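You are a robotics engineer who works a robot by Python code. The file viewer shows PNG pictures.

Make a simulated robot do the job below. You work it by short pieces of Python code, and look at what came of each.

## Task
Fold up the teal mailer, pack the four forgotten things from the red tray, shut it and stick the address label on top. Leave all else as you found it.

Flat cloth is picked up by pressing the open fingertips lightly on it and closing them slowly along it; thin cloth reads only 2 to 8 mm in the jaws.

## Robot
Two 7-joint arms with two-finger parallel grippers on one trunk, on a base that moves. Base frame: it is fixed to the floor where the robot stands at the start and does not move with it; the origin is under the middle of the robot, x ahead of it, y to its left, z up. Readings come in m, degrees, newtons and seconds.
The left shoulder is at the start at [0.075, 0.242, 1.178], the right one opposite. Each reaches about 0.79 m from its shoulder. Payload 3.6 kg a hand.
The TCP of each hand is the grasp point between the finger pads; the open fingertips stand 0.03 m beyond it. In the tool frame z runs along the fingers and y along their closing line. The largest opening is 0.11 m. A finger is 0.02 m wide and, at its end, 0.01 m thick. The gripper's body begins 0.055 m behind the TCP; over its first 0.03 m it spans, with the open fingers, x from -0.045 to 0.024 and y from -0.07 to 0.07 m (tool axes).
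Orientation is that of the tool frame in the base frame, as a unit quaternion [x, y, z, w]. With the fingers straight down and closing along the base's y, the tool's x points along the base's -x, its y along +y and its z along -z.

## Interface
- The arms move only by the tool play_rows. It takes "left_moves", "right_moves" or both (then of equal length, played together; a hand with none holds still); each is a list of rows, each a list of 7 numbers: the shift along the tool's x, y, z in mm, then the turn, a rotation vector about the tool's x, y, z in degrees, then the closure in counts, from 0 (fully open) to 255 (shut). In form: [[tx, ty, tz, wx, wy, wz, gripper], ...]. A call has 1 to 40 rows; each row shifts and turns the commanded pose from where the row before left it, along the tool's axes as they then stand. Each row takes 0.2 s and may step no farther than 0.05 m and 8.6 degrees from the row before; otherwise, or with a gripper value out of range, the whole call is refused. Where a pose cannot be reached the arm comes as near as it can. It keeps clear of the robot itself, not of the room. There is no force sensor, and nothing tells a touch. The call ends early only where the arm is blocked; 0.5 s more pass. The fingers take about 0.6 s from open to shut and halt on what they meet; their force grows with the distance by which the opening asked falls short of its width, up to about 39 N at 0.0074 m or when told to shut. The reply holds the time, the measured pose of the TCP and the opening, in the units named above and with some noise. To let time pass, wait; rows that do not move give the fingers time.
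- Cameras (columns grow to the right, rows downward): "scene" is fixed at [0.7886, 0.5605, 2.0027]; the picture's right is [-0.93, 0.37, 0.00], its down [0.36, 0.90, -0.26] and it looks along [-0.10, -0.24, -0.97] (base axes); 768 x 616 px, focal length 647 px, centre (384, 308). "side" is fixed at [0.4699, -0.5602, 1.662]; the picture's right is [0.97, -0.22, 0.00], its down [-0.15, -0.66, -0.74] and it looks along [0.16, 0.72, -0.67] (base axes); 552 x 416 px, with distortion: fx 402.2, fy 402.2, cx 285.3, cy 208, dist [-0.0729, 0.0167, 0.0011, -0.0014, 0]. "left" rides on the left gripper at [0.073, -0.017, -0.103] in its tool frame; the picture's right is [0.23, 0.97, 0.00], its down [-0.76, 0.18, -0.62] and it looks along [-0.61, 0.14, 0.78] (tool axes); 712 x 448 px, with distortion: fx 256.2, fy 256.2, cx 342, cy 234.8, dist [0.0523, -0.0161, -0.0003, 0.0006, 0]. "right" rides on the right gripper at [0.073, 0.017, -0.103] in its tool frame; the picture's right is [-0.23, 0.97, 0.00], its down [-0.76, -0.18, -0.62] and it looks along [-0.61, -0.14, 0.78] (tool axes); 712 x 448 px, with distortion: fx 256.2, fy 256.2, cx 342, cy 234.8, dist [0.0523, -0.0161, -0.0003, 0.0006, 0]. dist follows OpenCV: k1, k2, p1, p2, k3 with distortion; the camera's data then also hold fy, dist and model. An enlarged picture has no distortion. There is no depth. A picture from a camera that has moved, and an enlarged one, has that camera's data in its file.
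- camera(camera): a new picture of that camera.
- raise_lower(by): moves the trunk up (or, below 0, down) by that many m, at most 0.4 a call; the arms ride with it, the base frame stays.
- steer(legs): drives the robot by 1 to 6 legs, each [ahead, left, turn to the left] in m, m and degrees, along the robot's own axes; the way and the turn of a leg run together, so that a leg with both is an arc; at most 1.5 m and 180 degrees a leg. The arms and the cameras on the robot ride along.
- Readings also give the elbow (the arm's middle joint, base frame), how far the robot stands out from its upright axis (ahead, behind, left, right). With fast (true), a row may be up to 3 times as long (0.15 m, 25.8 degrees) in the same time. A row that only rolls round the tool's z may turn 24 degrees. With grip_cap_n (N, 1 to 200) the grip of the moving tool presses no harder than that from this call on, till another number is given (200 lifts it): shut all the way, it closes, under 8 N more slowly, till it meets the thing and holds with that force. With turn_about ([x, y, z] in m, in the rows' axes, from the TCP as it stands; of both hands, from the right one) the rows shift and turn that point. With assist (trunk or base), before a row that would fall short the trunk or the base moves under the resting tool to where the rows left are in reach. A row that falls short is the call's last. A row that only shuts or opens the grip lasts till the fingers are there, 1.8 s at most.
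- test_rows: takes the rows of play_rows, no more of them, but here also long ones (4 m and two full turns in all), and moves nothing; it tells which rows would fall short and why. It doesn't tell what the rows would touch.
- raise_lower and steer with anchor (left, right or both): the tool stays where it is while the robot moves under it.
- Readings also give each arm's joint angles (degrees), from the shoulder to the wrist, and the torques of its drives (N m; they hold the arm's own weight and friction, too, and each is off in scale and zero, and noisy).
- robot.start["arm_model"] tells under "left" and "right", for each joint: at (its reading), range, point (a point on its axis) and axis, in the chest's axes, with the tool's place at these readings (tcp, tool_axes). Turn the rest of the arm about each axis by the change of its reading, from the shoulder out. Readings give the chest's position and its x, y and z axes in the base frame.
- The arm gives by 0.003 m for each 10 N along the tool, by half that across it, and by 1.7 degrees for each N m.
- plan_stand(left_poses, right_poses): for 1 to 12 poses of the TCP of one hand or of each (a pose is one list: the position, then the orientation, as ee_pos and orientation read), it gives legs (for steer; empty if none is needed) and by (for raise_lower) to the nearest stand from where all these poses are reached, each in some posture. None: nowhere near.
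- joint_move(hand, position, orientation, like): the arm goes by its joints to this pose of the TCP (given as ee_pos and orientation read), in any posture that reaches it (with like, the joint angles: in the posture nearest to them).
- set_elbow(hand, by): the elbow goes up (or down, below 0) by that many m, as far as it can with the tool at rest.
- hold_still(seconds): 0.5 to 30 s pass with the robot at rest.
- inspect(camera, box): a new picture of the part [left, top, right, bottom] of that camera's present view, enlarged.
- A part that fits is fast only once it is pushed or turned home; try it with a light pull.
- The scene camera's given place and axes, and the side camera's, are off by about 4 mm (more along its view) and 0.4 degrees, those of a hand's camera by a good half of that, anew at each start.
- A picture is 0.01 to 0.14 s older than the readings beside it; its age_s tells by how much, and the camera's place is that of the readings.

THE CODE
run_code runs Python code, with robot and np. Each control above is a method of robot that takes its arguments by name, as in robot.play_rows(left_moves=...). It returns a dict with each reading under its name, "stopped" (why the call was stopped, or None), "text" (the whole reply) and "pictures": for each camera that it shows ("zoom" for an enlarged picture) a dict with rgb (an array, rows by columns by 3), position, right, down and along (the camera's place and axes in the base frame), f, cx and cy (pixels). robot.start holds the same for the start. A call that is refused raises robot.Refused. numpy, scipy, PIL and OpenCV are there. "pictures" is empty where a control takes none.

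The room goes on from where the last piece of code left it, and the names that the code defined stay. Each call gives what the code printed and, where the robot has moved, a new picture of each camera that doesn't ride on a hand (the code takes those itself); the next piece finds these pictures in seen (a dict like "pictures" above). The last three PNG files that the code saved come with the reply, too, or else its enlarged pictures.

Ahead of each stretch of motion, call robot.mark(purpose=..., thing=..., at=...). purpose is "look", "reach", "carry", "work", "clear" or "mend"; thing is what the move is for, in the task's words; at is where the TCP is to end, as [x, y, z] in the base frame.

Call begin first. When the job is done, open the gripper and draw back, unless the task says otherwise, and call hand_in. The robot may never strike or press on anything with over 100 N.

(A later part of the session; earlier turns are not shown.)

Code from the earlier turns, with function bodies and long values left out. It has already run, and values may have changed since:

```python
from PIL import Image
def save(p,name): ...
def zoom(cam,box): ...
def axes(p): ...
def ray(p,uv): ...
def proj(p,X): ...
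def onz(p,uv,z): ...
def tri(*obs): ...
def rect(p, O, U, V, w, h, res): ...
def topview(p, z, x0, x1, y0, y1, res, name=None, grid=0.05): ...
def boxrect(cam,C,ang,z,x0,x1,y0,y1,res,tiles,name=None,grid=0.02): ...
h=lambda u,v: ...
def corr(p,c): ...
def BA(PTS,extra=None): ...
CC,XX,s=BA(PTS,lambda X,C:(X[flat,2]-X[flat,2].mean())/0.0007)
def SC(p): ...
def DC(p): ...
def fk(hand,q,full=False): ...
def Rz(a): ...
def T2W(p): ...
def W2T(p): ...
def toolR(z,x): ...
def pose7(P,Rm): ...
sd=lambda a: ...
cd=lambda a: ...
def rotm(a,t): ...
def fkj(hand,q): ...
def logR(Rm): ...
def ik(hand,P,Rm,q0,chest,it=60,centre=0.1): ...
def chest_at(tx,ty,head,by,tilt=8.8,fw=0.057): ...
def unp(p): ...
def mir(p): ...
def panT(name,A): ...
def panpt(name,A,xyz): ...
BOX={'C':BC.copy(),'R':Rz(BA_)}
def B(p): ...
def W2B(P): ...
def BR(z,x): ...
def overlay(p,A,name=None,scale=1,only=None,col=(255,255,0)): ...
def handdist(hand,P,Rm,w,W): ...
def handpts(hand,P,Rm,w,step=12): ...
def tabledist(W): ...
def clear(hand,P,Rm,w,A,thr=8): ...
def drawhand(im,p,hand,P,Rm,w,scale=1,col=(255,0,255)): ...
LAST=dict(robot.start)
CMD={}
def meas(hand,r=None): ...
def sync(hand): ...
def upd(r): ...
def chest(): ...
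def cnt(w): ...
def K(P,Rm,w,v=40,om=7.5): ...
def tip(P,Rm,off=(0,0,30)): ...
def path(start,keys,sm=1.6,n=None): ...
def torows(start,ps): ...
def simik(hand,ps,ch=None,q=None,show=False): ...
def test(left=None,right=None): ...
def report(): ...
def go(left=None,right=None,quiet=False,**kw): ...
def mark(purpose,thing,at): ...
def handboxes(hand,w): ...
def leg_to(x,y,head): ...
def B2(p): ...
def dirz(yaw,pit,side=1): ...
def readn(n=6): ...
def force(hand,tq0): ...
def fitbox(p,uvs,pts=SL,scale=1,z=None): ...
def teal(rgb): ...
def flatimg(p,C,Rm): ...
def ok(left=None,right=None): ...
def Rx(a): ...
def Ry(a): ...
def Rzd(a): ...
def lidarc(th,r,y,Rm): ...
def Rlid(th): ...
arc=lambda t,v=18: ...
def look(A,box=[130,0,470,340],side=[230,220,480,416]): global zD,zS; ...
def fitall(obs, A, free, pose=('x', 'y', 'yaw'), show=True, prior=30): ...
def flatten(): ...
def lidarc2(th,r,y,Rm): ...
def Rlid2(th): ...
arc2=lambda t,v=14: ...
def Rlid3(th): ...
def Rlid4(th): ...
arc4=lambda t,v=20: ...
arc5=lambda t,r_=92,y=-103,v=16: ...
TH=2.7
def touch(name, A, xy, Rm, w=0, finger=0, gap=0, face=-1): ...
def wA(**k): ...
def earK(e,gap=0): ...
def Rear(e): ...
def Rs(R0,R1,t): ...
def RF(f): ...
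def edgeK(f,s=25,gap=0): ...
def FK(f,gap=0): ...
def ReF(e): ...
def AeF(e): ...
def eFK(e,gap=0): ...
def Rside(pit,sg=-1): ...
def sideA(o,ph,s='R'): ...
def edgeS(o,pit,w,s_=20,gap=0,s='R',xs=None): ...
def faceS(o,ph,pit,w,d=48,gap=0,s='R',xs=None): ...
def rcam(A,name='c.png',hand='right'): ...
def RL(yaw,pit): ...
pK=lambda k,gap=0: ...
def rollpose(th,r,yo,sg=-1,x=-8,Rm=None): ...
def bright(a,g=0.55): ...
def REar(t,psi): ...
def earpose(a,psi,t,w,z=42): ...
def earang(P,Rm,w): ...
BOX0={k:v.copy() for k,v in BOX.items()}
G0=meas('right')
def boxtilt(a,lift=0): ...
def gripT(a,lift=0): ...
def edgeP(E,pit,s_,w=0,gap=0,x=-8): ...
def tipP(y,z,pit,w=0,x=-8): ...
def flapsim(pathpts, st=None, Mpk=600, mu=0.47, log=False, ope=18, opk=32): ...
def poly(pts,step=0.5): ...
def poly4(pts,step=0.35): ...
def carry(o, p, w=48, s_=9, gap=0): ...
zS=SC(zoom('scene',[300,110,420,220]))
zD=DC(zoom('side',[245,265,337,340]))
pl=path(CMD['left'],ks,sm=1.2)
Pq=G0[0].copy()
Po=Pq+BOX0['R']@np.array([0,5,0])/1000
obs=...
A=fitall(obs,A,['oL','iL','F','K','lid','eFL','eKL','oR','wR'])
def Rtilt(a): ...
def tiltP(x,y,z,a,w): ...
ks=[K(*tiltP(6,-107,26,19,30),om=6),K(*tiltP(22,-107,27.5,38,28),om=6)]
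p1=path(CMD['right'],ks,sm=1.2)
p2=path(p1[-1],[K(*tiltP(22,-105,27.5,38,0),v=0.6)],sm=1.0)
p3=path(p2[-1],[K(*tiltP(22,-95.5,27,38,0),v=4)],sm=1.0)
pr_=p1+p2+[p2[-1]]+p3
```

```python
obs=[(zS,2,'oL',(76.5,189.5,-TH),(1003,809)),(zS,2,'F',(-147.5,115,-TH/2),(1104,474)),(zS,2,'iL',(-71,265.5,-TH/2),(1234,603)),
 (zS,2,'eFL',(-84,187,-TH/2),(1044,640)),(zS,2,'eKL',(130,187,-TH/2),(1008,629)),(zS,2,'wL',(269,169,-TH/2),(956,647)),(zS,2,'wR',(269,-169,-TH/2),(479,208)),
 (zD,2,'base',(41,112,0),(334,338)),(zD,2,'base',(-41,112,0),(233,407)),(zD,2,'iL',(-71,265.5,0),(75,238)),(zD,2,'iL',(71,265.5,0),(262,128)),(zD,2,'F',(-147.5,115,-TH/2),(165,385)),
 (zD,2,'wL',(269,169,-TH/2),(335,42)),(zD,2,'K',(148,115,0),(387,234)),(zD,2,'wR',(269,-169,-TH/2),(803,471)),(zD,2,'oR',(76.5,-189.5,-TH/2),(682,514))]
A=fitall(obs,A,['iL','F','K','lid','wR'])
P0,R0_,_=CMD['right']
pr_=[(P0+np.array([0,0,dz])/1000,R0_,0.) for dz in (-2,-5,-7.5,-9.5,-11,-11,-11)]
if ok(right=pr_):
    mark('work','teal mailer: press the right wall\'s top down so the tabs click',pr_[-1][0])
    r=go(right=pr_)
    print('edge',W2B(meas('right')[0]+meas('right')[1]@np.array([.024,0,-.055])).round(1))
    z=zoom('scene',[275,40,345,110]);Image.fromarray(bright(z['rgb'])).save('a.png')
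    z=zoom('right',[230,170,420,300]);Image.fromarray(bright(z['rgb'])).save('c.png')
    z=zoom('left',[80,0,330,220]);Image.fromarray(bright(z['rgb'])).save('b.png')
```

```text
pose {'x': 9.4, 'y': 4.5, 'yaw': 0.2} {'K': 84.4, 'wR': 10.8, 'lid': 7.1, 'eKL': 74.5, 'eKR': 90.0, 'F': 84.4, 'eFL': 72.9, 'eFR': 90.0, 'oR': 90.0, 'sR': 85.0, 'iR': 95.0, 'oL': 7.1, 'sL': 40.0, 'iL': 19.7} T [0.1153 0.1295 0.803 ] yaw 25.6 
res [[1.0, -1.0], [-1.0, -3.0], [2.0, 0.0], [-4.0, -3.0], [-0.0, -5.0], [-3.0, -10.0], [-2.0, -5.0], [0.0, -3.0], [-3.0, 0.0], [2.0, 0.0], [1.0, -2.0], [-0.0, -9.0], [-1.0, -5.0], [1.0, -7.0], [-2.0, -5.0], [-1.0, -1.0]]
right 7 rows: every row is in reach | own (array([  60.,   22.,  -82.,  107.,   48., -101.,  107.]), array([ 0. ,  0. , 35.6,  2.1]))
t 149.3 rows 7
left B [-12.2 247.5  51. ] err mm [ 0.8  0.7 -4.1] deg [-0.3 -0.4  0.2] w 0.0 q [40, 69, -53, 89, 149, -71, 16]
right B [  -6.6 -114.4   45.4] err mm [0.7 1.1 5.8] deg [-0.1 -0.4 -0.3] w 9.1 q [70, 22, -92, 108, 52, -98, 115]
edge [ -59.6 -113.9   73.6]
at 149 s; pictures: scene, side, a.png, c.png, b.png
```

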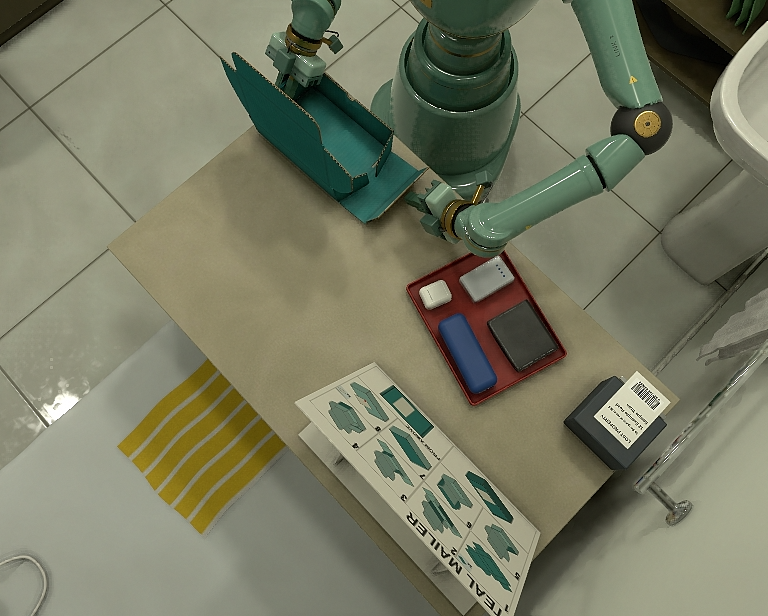

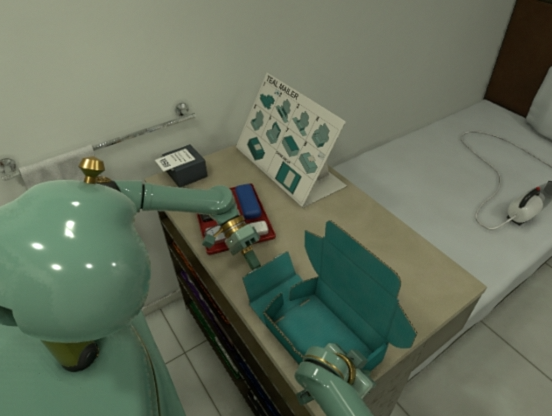

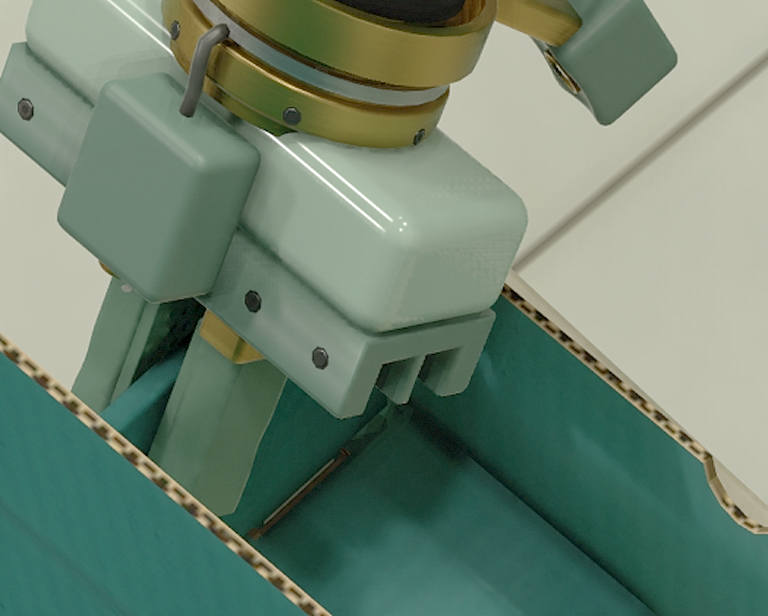

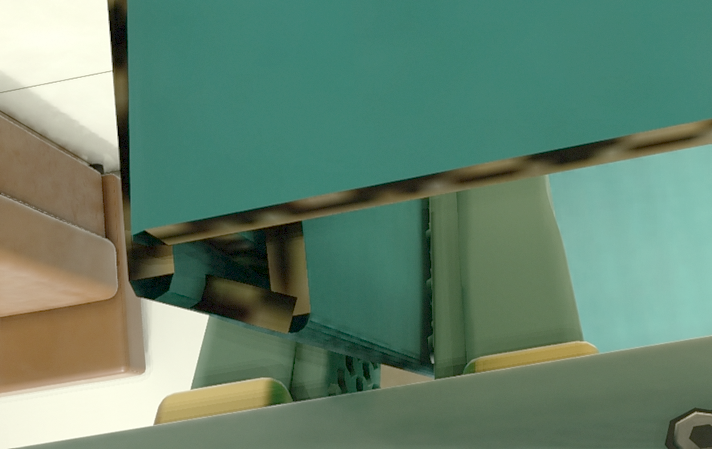

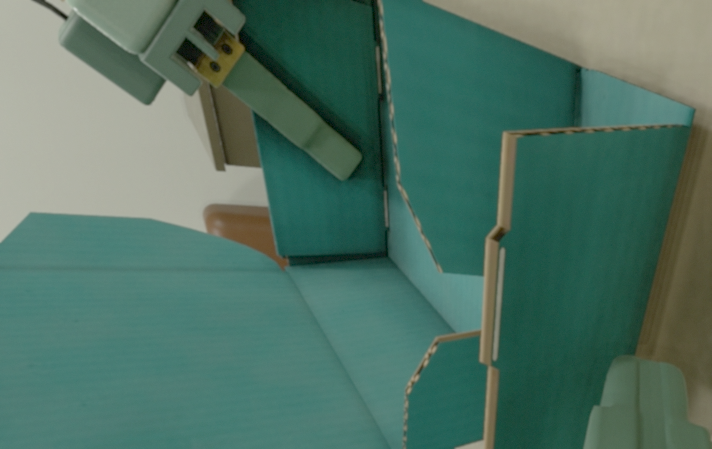

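```python
z=corr(zoom('right',[230,170,420,300]),CC['R'])
P,Rm=meas('right')
def ray(p,uv):
    d=np.array([(uv[0]-p['cx'])/p['f'],(uv[1]-p['cy'])/p['f'],1.]);return np.array(p['position']),d@axes(p)
for uv in [(150,424),(435,378),(700,337)]:
    o,d=ray(z,uv);ot=(o-P)@Rm*1000;dt=d@Rm;print('body edge in tool',(ot+dt*(-55-ot[2])/dt[2]).round(1))
def onx(p,uv,x):
    o,d=ray(p,uv);ob=W2B(o);db=d@BOX['R'];return (ob+db*(x-ob[0])/db[0]).round(1)
print('cam',W2B(z['position']).round(1))
for nm,uv,x in (('spine in top',(291,332),-74),('spine in bot',(297,298),-74),('spine out top',(200,304),-74),('spine out bot',(208,275),-74),('inner top out',(309,313),-73.5),('inner top in',(276,315),-73.5),('outer top',(130,280),-76.5),('outer top in',(174,273),-76.5)):print(nm,onx(z,uv,x))
Image.fromarray(bright(z['rgb'],.45)).resize((1424,898),Image.LANCZOS).save('c.png')
z2=zoom('left',[140,0,230,130]);Image.fromarray(bright(z2['rgb'],.5)).save('b.png')
```

```text
body edge in tool [ 19.6 -16.5 -55. ]
body edge in tool [ 19.8   7.1 -55. ]
body edge in tool [ 19.7  27.1 -55. ]
cam [-124.6  -96.    80.6]
spine in top [ -74.  -112.2   73.4]
spine in bot [ -74.  -111.6   71.4]
spine out top [ -74.  -117.7   70.8]
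spine out bot [ -74.  -117.    69.1]
inner top out [ -73.5 -111.1   72.4]
inner top in [ -73.5 -113.2   72.2]
outer top [ -76.5 -120.9   69.1]
outer top in [ -76.5 -118.1   69.2]
at 149 s; pictures: c.png, b.png
```

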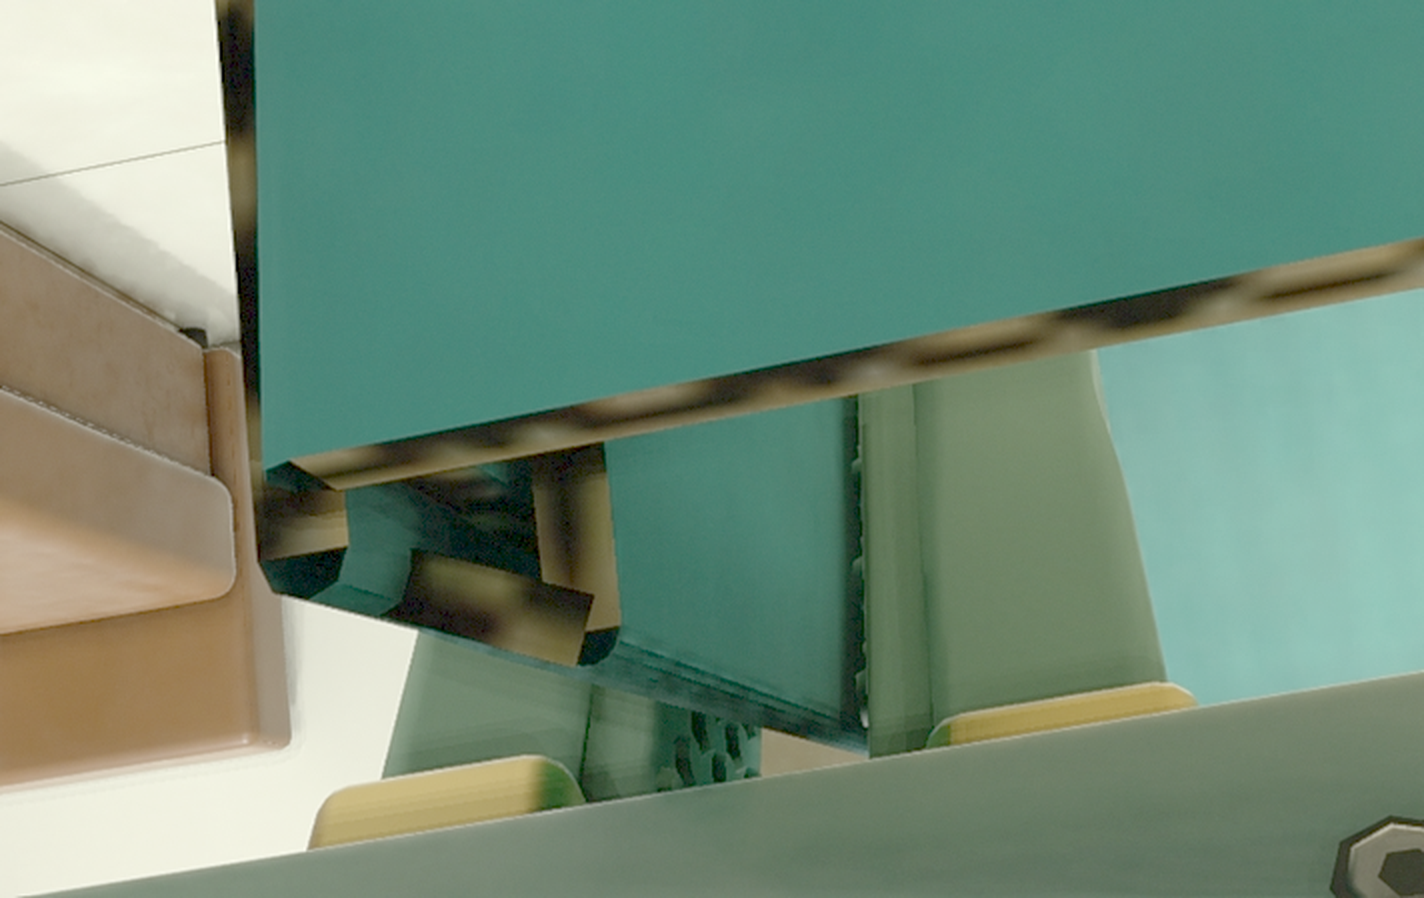

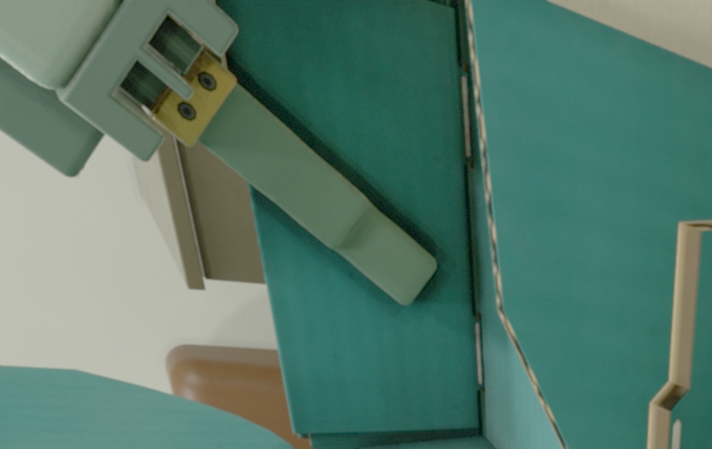

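```python
def spinecheck(hand='right',box=[230,170,420,300]):
    z=corr(zoom(hand,box),CC['R' if hand=='right' else 'L']);Image.fromarray(bright(z['rgb'],.45)).save('c.png');return z
P0,R0_,_=CMD['right']
pr_=[(P0+np.array([0,0,dz])/1000,R0_,0.) for dz in (-1.5,-3,-4,-4)]
r=go(right=pr_)
print('edge',W2B(meas('right')[0]+meas('right')[1]@np.array([.0197,0,-.055])).round(1))
z=spinecheck()
z2=zoom('left',[140,0,230,130]);Image.fromarray(bright(z2['rgb'],.5)).save('b.png')
```

```text
t 150.2 rows 4
left B [-12.8 247.   52.1] err mm [ 0.2  0.3 -3. ] deg [-0.3 -0.4  0.2] w 0.0 q [40, 69, -53, 89, 149, -71, 16]
right B [  -7.2 -113.7   43.9] err mm [0.1 1.8 8.3] deg [-0.1 -0.4 -0.3] w 9.4 q [70, 22, -92, 108, 52, -97, 115]
edge [ -56.8 -113.2   74.8]
at 150 s; pictures: scene, side, c.png, b.png
```

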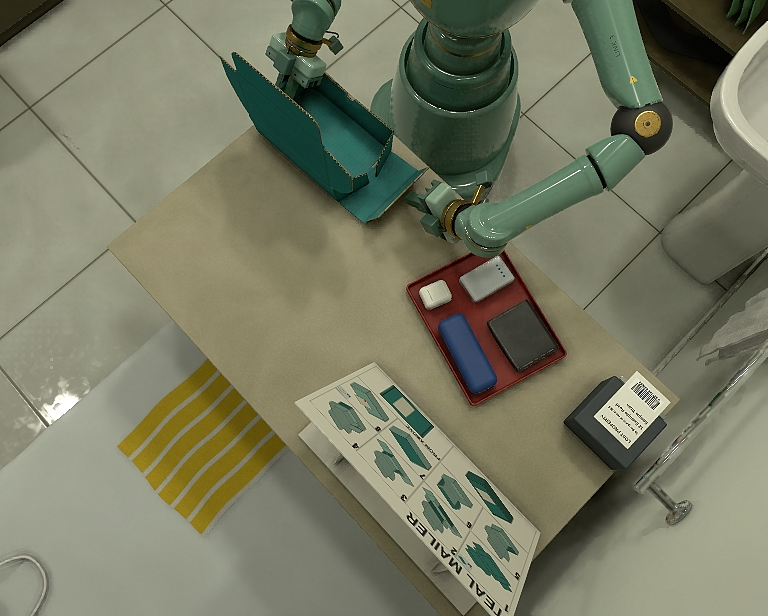

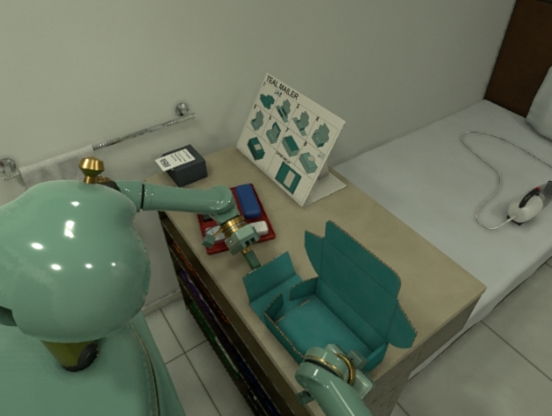

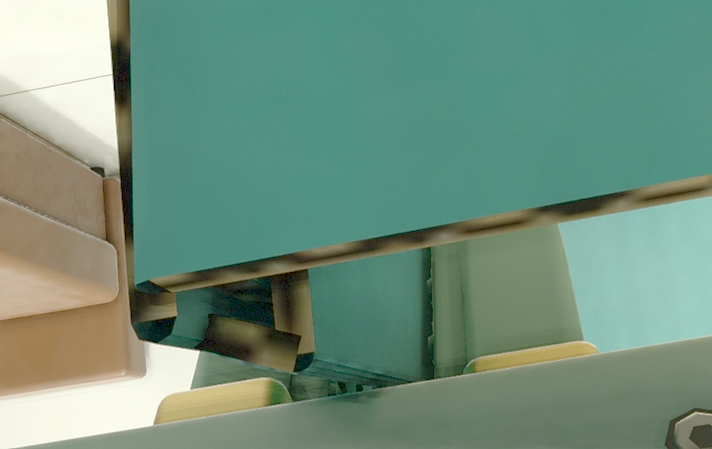

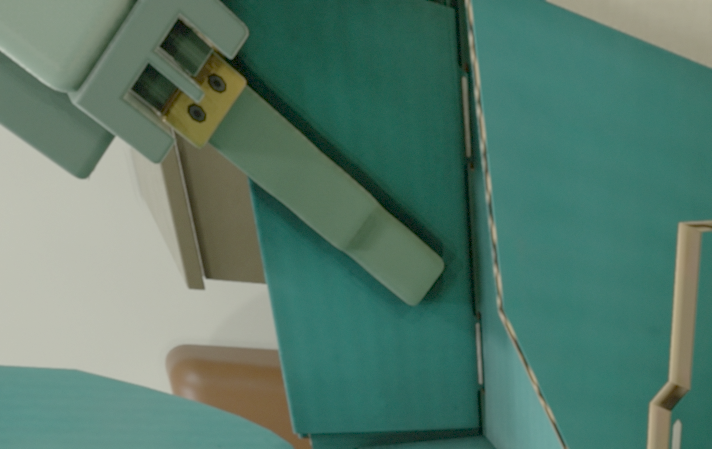

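```python
P0,R0_,_=CMD['right']
pr_=[(P0+np.array([0,0,dz])/1000,R0_,0.) for dz in (-0.5,-1,-1.5,-1.5,-1.5)]
r=go(right=pr_,grip_cap_n=8)
print('edge',W2B(meas('right')[0]+meas('right')[1]@np.array([.0197,0,-.055])).round(1)); print(r['text'][:60], [k for k in r if k not in LAST])
z=spinecheck()
z2=zoom('left',[140,0,230,130]);Image.fromarray(bright(z2['rgb'],.5)).save('b.png')
z=zoom('scene',[275,40,345,110]);Image.fromarray(bright(z['rgb'])).save('a.png')
```

```text
t 151.3 rows 5
left B [-13.1 246.8  52.4] err mm [-0.1  0.1 -2.7] deg [-0.3 -0.4  0.2] w 0.0 q [40, 69, -53, 89, 149, -71, 16]
right B [  -7.3 -115.1   42.5] err mm [-0.   0.4  8.4] deg [-0.3  0.4 -0.2] w 9.1 q [70, 22, -92, 107, 53, -97, 114]
edge [ -56.5 -114.6   74.1]
time: 151.3
left_ee_pos: [0.5458, 0.1026, 0.8554]
left_orien []
at 151 s; pictures: scene, side, c.png, b.png, a.png
```

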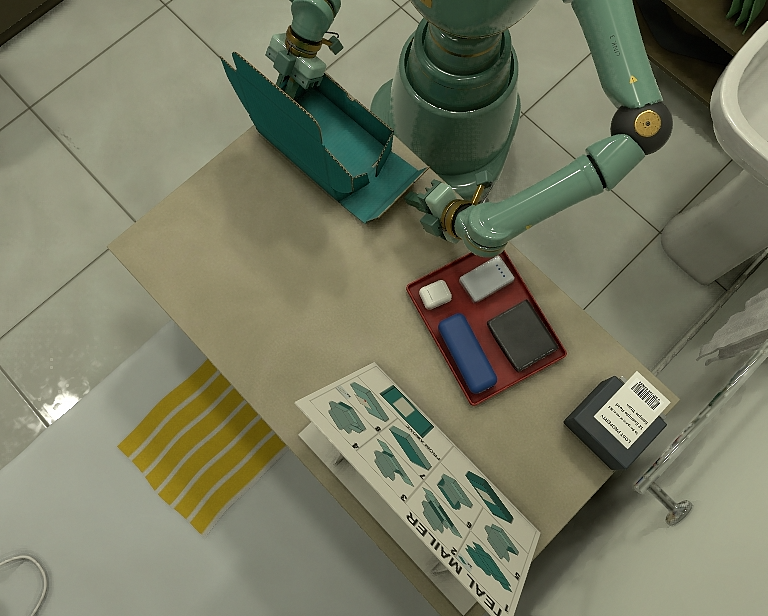

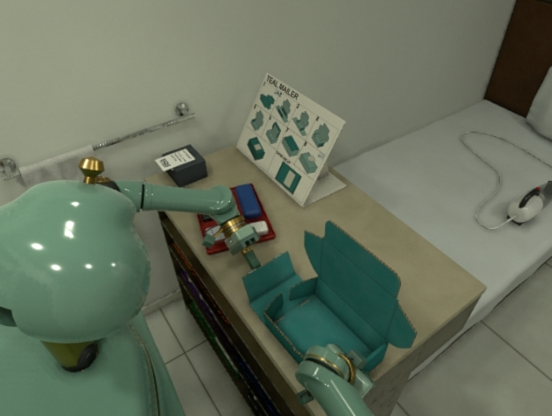

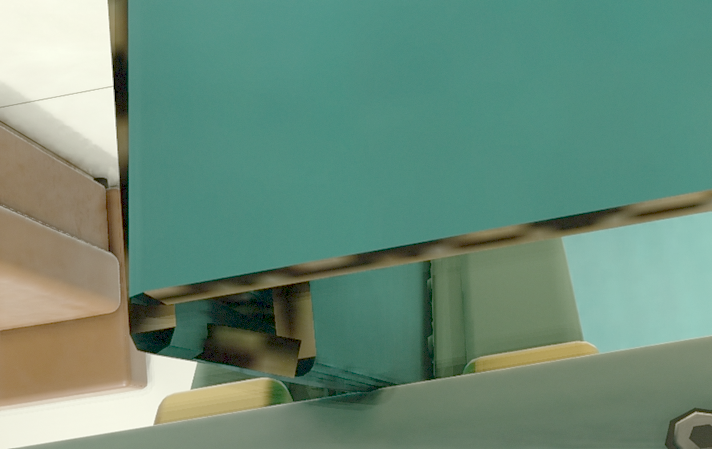

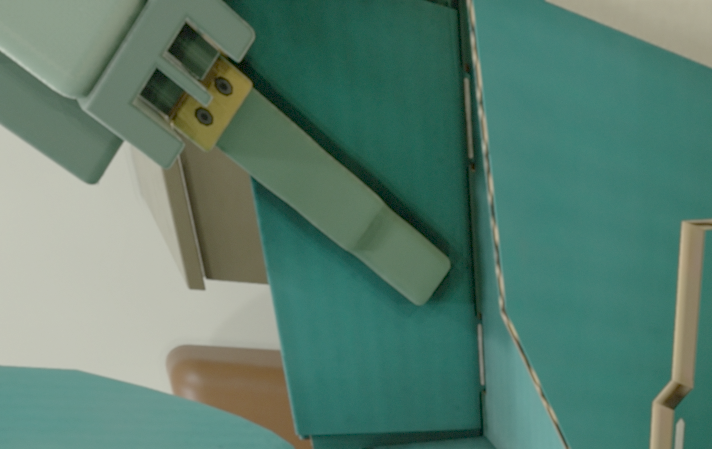

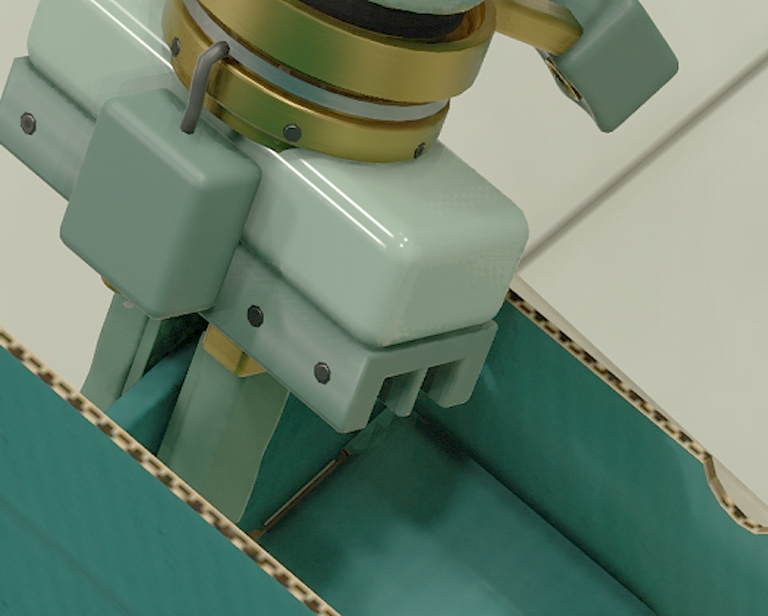

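```python
sync('left')
print(panpt('eKL',A,[143,162,-TH/2]).round(1),panpt('eFL',A,[-143,162,-TH/2]).round(1),panpt('iL',A,[0,265.5,-TH]).round(1))
Rp=BR([sd(10),-sd(6),-1],[-1,0,0])
def tP(x,y,z,Rm,w=0): return tip(B([x,y,z]),Rm),Rm,w
R0_=CMD['left'][1]
ks=[K(*tP(-5,232,95,Rs(R0_,Rp,0.35)),v=25),K(*tP(30,150,92,Rs(R0_,Rp,0.9)),v=30),K(*tP(39,129,77,Rp),v=15),K(*tP(39,129,71,Rp),v=4),K(*tP(31,129,63.5,Rp),v=4)]
pl=path(CMD['left'],ks,sm=1.1)
for p in pl: print(W2B(p[0]+p[1]@np.array([0,0,.03])).round(),clear('left',*p,A,9))
ok(left=pl)
```

```text
[[ 38.  128.1  69.8]] [[-38.4 129.3  69.7]] [[  0.  222.6  75.8]]
[-12. 224.  44.] ['iL/f- 8']
[ -9. 227.  65.] ['iL/f- 3']
[ -6. 230.  86.] []
[  1. 217.  94.] []
[ 11. 195.  93.] []
[ 20. 173.  92.] []
[ 29. 152.  91.] []
[ 34. 140.  85.] []
[ 38. 131.  78.] ['eKL/f- 8']
[ 39. 129.  73.] ['eKL/f- 3']
[ 38. 129.  70.] ['eKL/f- 0']
[ 35. 129.  67.] ['eKL/f- -2']
[ 32. 129.  65.] ['eKL/f- -3']
[ 31. 129.  63.] ['eKL/f- -2']
left 14 rows: every row is in reach | own (array([ 72.,  48., -73., 108.,  96., -99.,  95.]), array([ 0. ,  0. , 19.1, 13.4]))
at 151 s; pictures: scene, side
```

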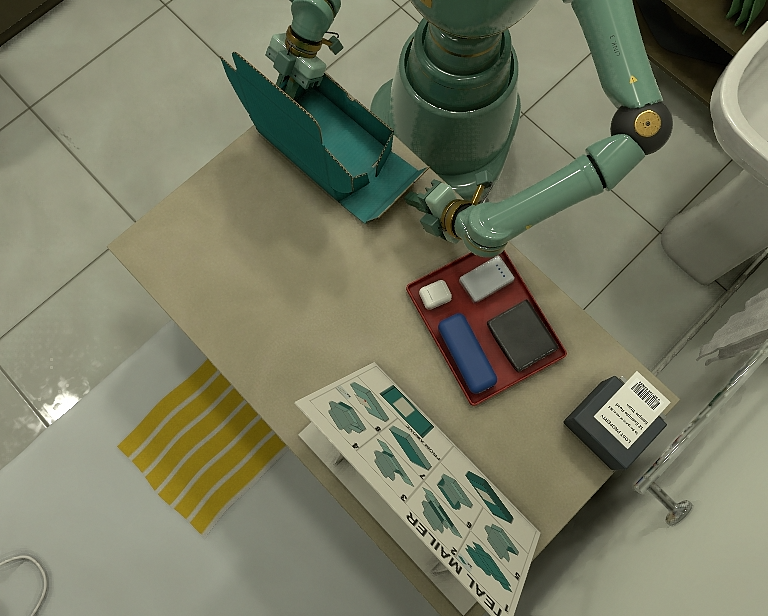

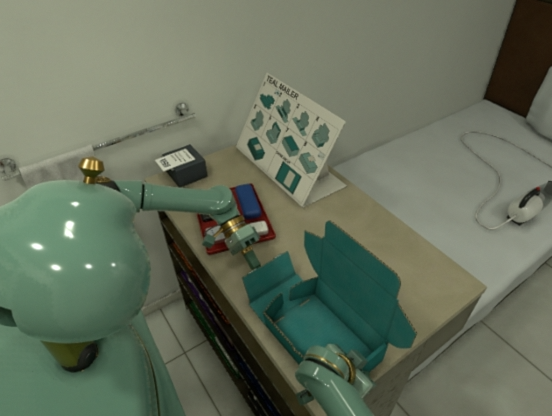

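```python
ks=[K(*tP(-5,246,98,Rs(R0_,Rp,0.35)),v=25),K(*tP(30,150,94,Rs(R0_,Rp,0.9)),v=30),K(*tP(39,129,77,Rp),v=15),K(*tP(39,129,70.5,Rp),v=4),K(*tP(31,129,62.5,Rp),v=4)]
pl=path(CMD['left'],ks,sm=1.1)
print([clear('left',*p,A,7) for p in pl[:8]])
if ok(left=pl):
    mark('mend','teal mailer: stand the back wall upright by its ear',pl[-1][0])
    go(left=pl)
    z=spinecheck(); A.update(K=90,lid=3)
    look(A)
```

```text
[[], [], [], [], [], [], [], []]
left 15 rows: every row is in reach | own (array([ 71.,  48., -73., 108.,  96., -99.,  95.]), array([ 0. ,  0. , 18.5, 13.1]))
t 154.6 rows 15
left B [ 26.1 132.   93.3] err mm [ 0.2 -0.   1.4] deg [ 0.1  0.1 -0. ] w 0.0 q [71, 48, -72, 108, 96, -100, 95]
right B [  -7.8 -114.6   42.2] err mm [-0.5  0.9  8.1] deg [-0.4  0.7 -0.5] w 9.3 q [70, 22, -92, 107, 52, -97, 114]
at 155 s; pictures: scene, side, c.png, a.png, b.png
```

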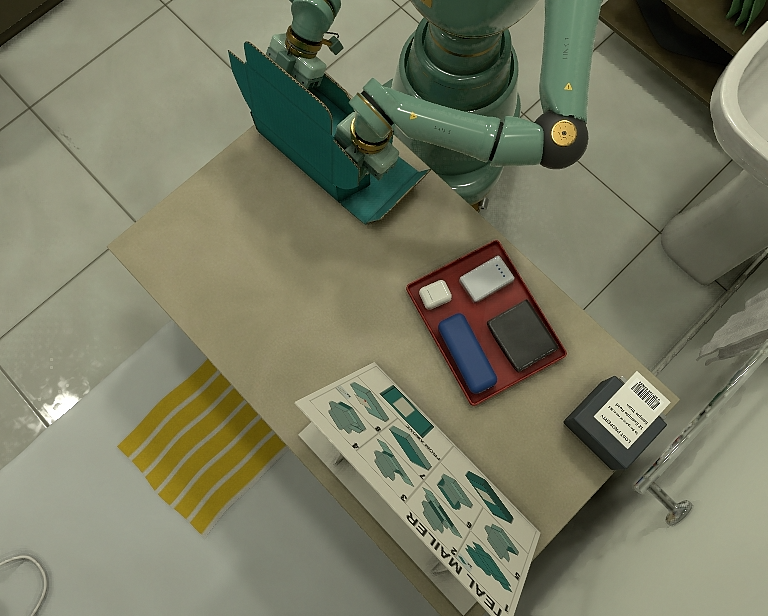

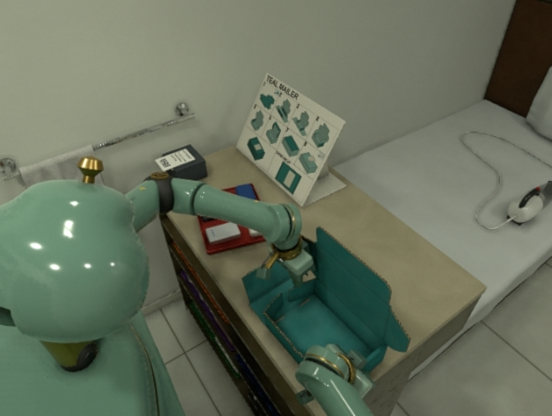

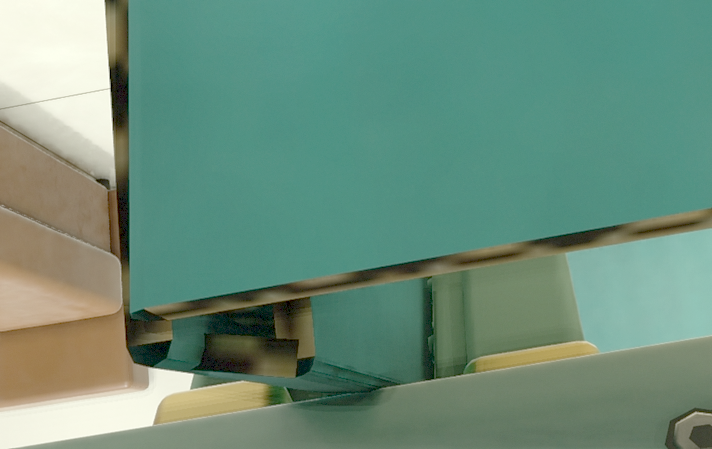

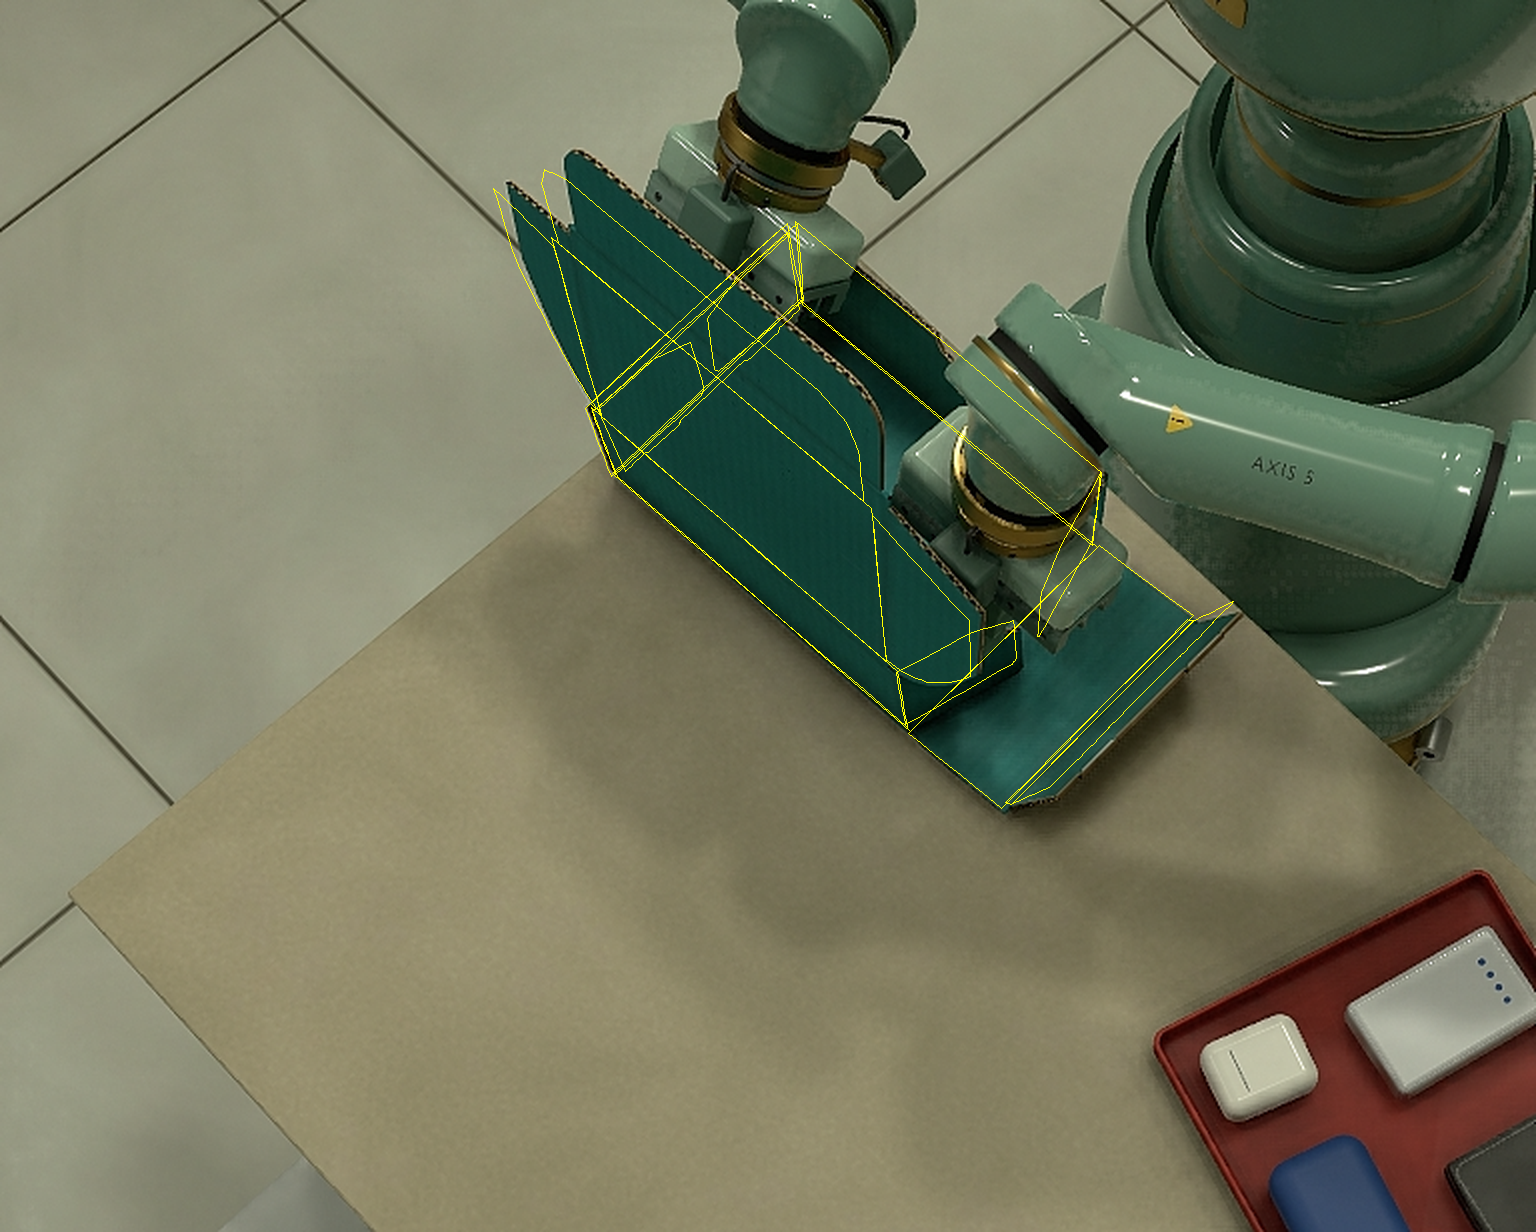

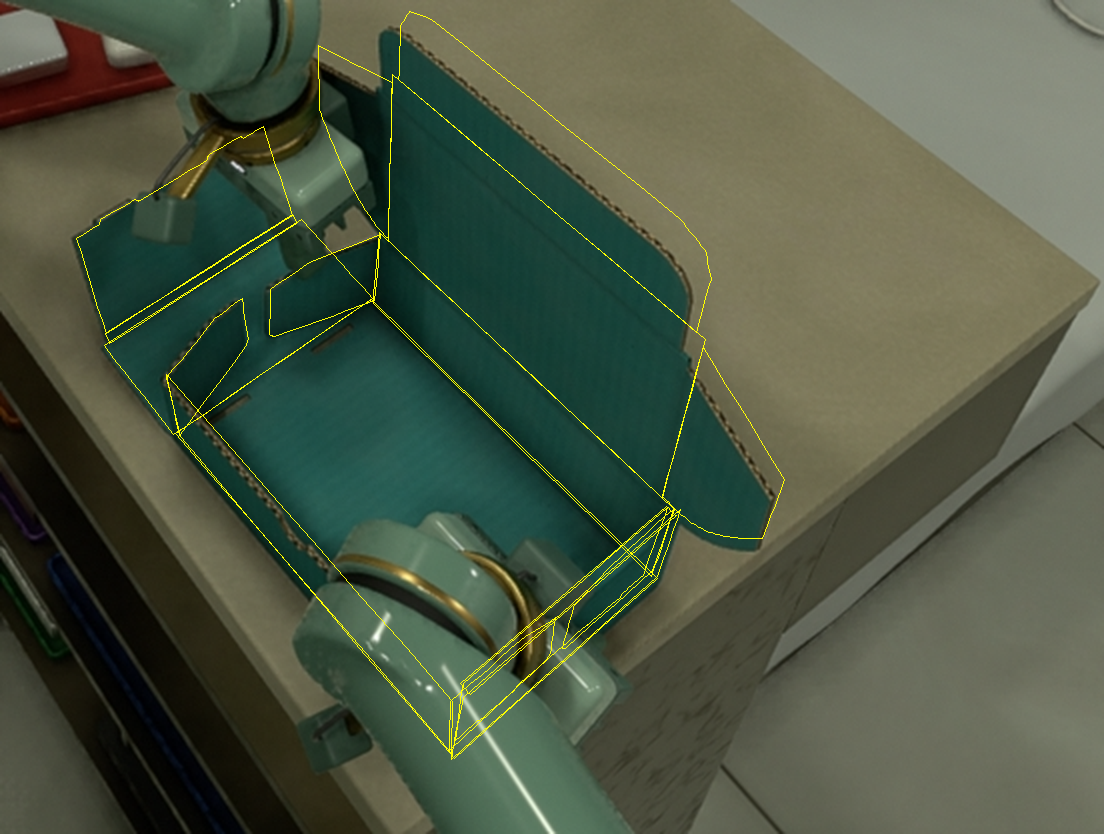

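```python
A.update(lid=8)
ks=[K(*tP(28,129,76,Rp),v=10),K(*tP(-29,130.5,77,Rp),v=22),K(*tP(-29,130.5,70.5,Rp),v=5),K(*tP(-21,130.5,62,Rp),v=4)]
pl=path(CMD['left'],ks,sm=1.0)
for p in pl: print(W2B(p[0]+p[1]@np.array([0,0,.03])).round(),clear('left',*p,A,6))
if ok(left=pl):
    mark('mend','teal mailer: stand the front wall upright by its ear',pl[-1][0])
    go(left=pl+[pl[-1]])
    A.update(F=90)
    z=spinecheck(); look(A)
```

```text
[ 30. 129.  67.] ['eKL/f- 1', 'wL/block 3']
[ 26. 129.  74.] ['wL/block 6']
[  9. 130.  76.] []
[-11. 130.  77.] []
[-27. 130.  76.] ['eFL/f- 5']
[-29. 130.  72.] ['eFL/f- 1']
[-27. 130.  69.] ['eFL/f- -1']
[-25. 131.  66.] ['eFL/f- -1']
[-22. 130.  63.] ['eFL/f+ -1']
[-21. 130.  62.] ['eFL/f+ -2']
left 10 rows: every row is in reach | own (array([ 72.,  53., -78., 120.,  94., -97., 103.]), array([ 0. ,  0. , 21.4,  4.7]))
t 157.0 rows 11
left B [-25.1 133.4  93.7] err mm [ 1.  -0.2  2.3] deg [-0.   0.1 -0. ] w 0.0 q [70, 53, -74, 120, 95, -100, 103]
right B [  -7.8 -114.6   42. ] err mm [-0.5  0.9  7.9] deg [-0.4  0.7 -0.5] w 9.4 q [70, 22, -92, 107, 52, -97, 114]
at 157 s; pictures: scene, side, c.png, a.png, b.png
```

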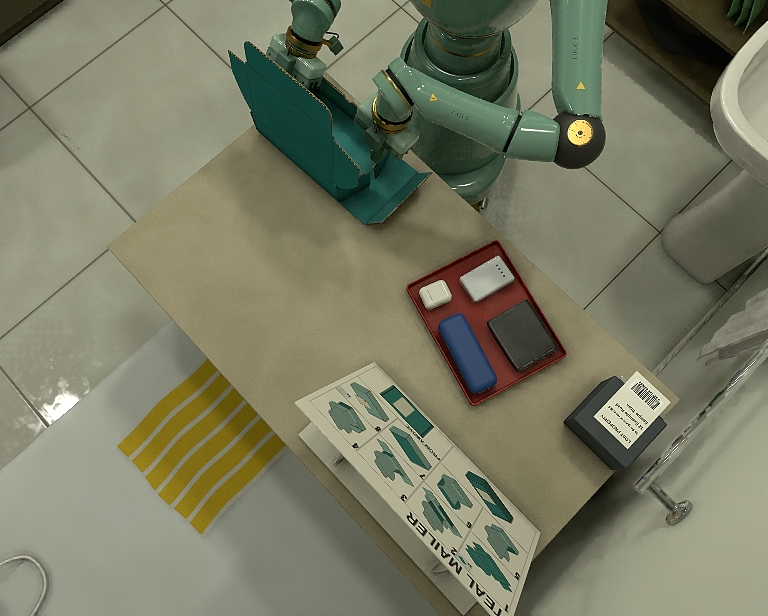

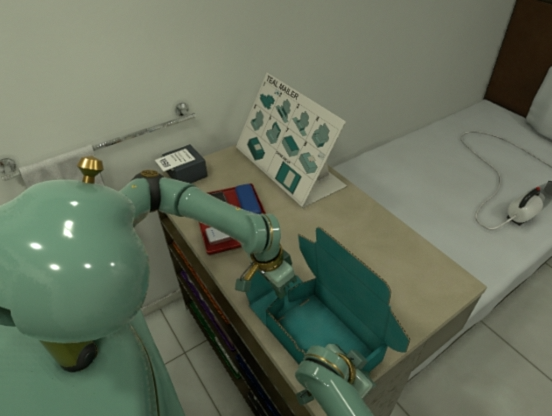

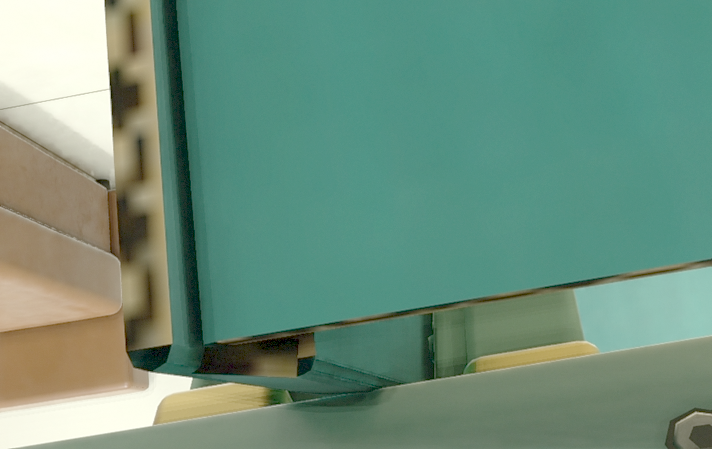

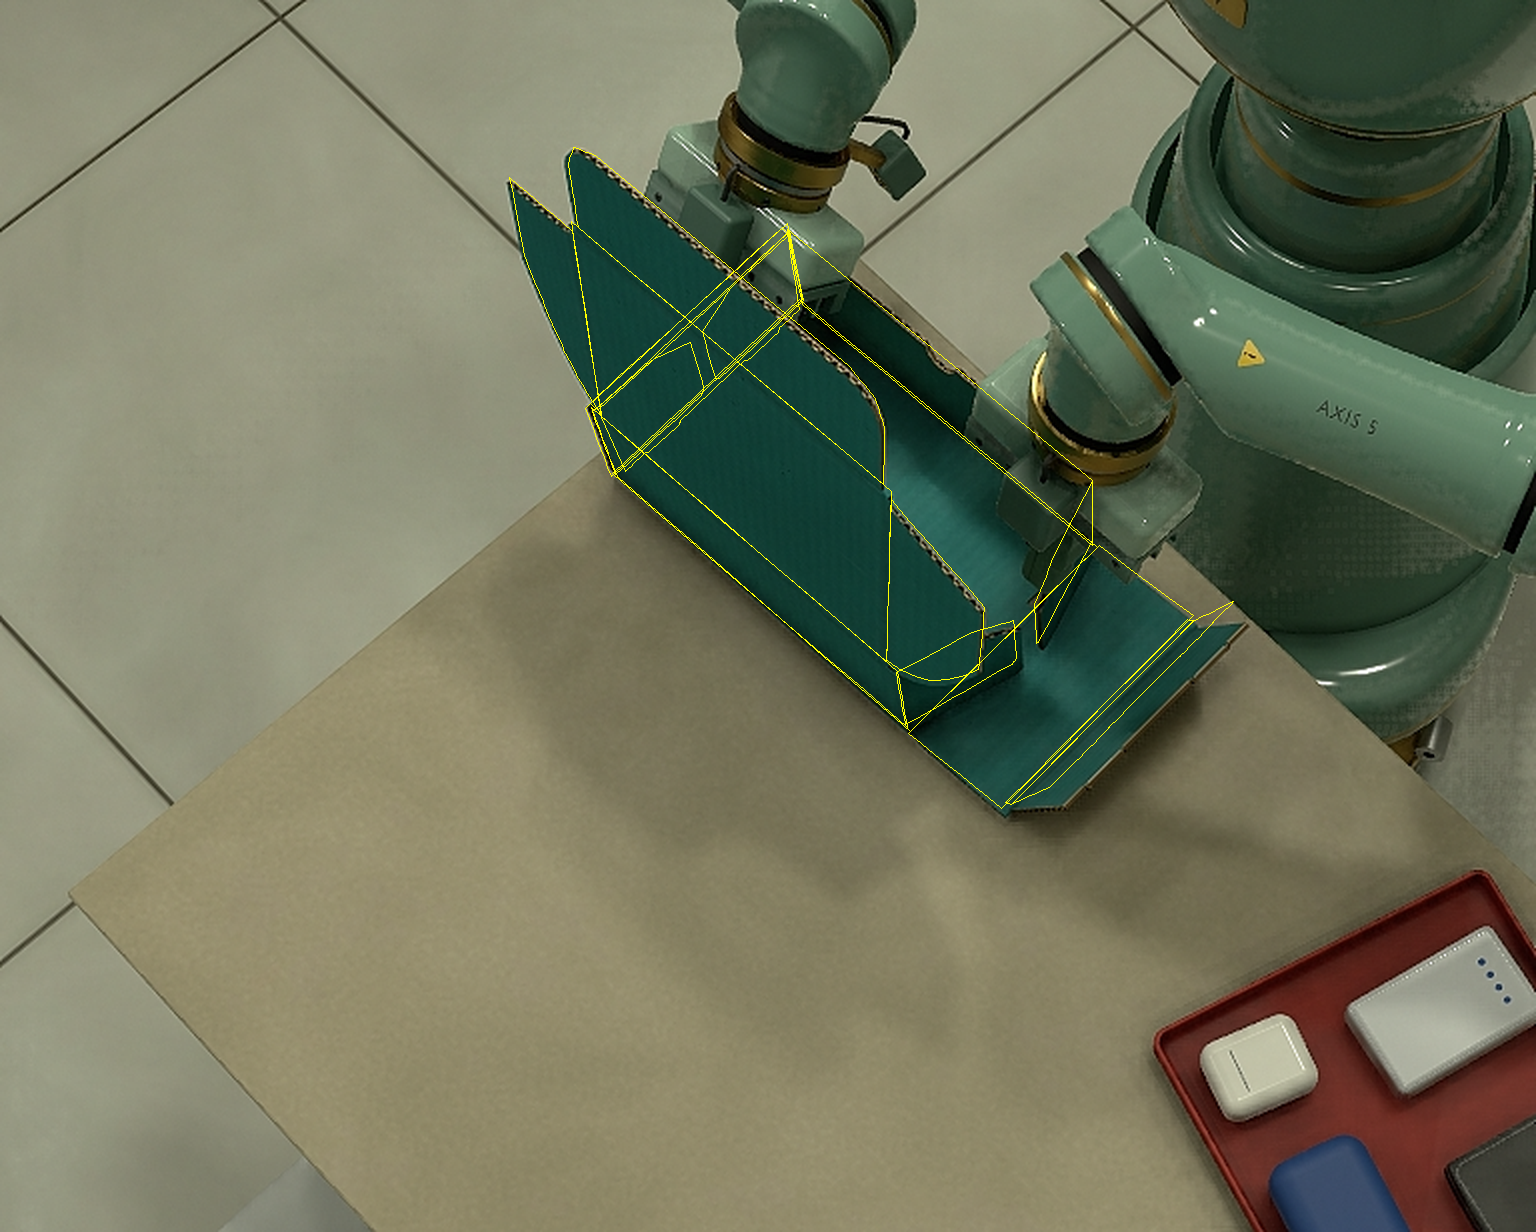

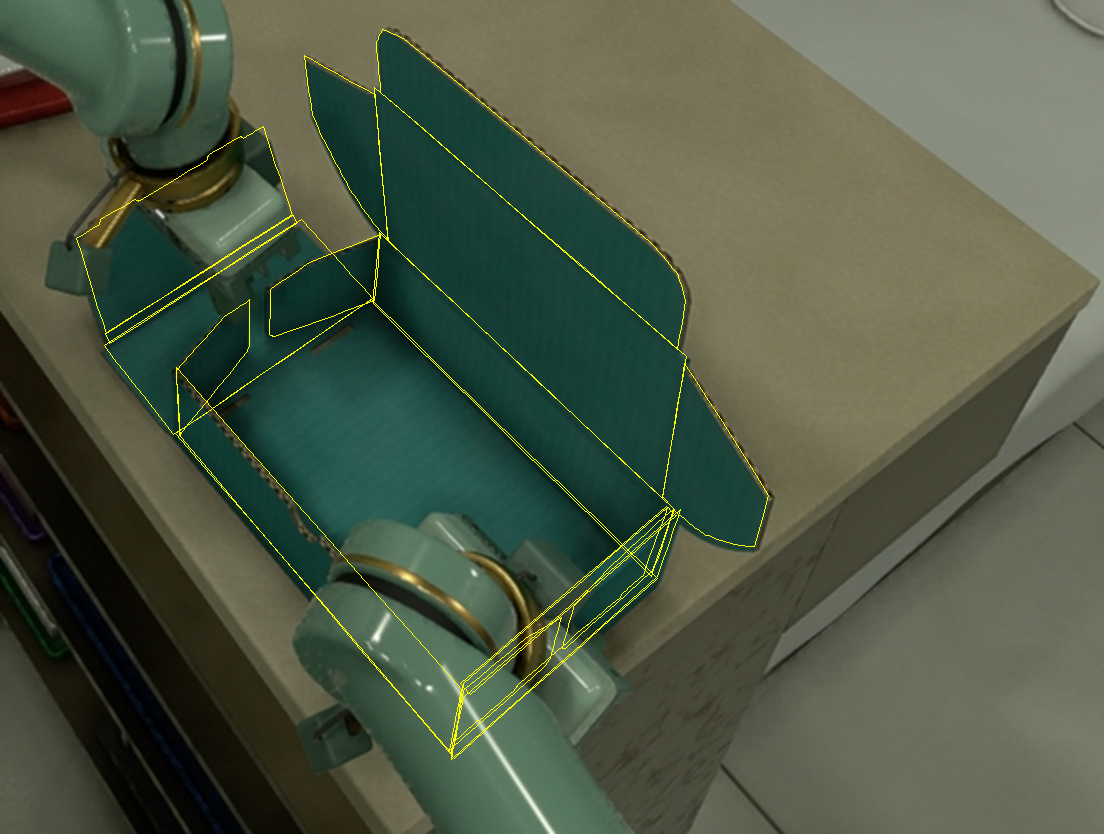

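```python
pl_=rcam(A,'c.png','left')
print(proj(pl_,B([[41,-112,0],[-41,-112,0]])))
z=zoom('scene',[285,55,335,105]);Image.fromarray(bright(z['rgb'],.4)).save('a.png')
z=corr(zoom('right',[230,280-60,350,300]),CC['R']);Image.fromarray(bright(z['rgb'],.45)).save('b.png');zR=z
```

```text
[[ 62.3001 127.3565]
 [ -5.3436   6.2715]]
at 157 s; pictures: c.png, a.png, b.png
```

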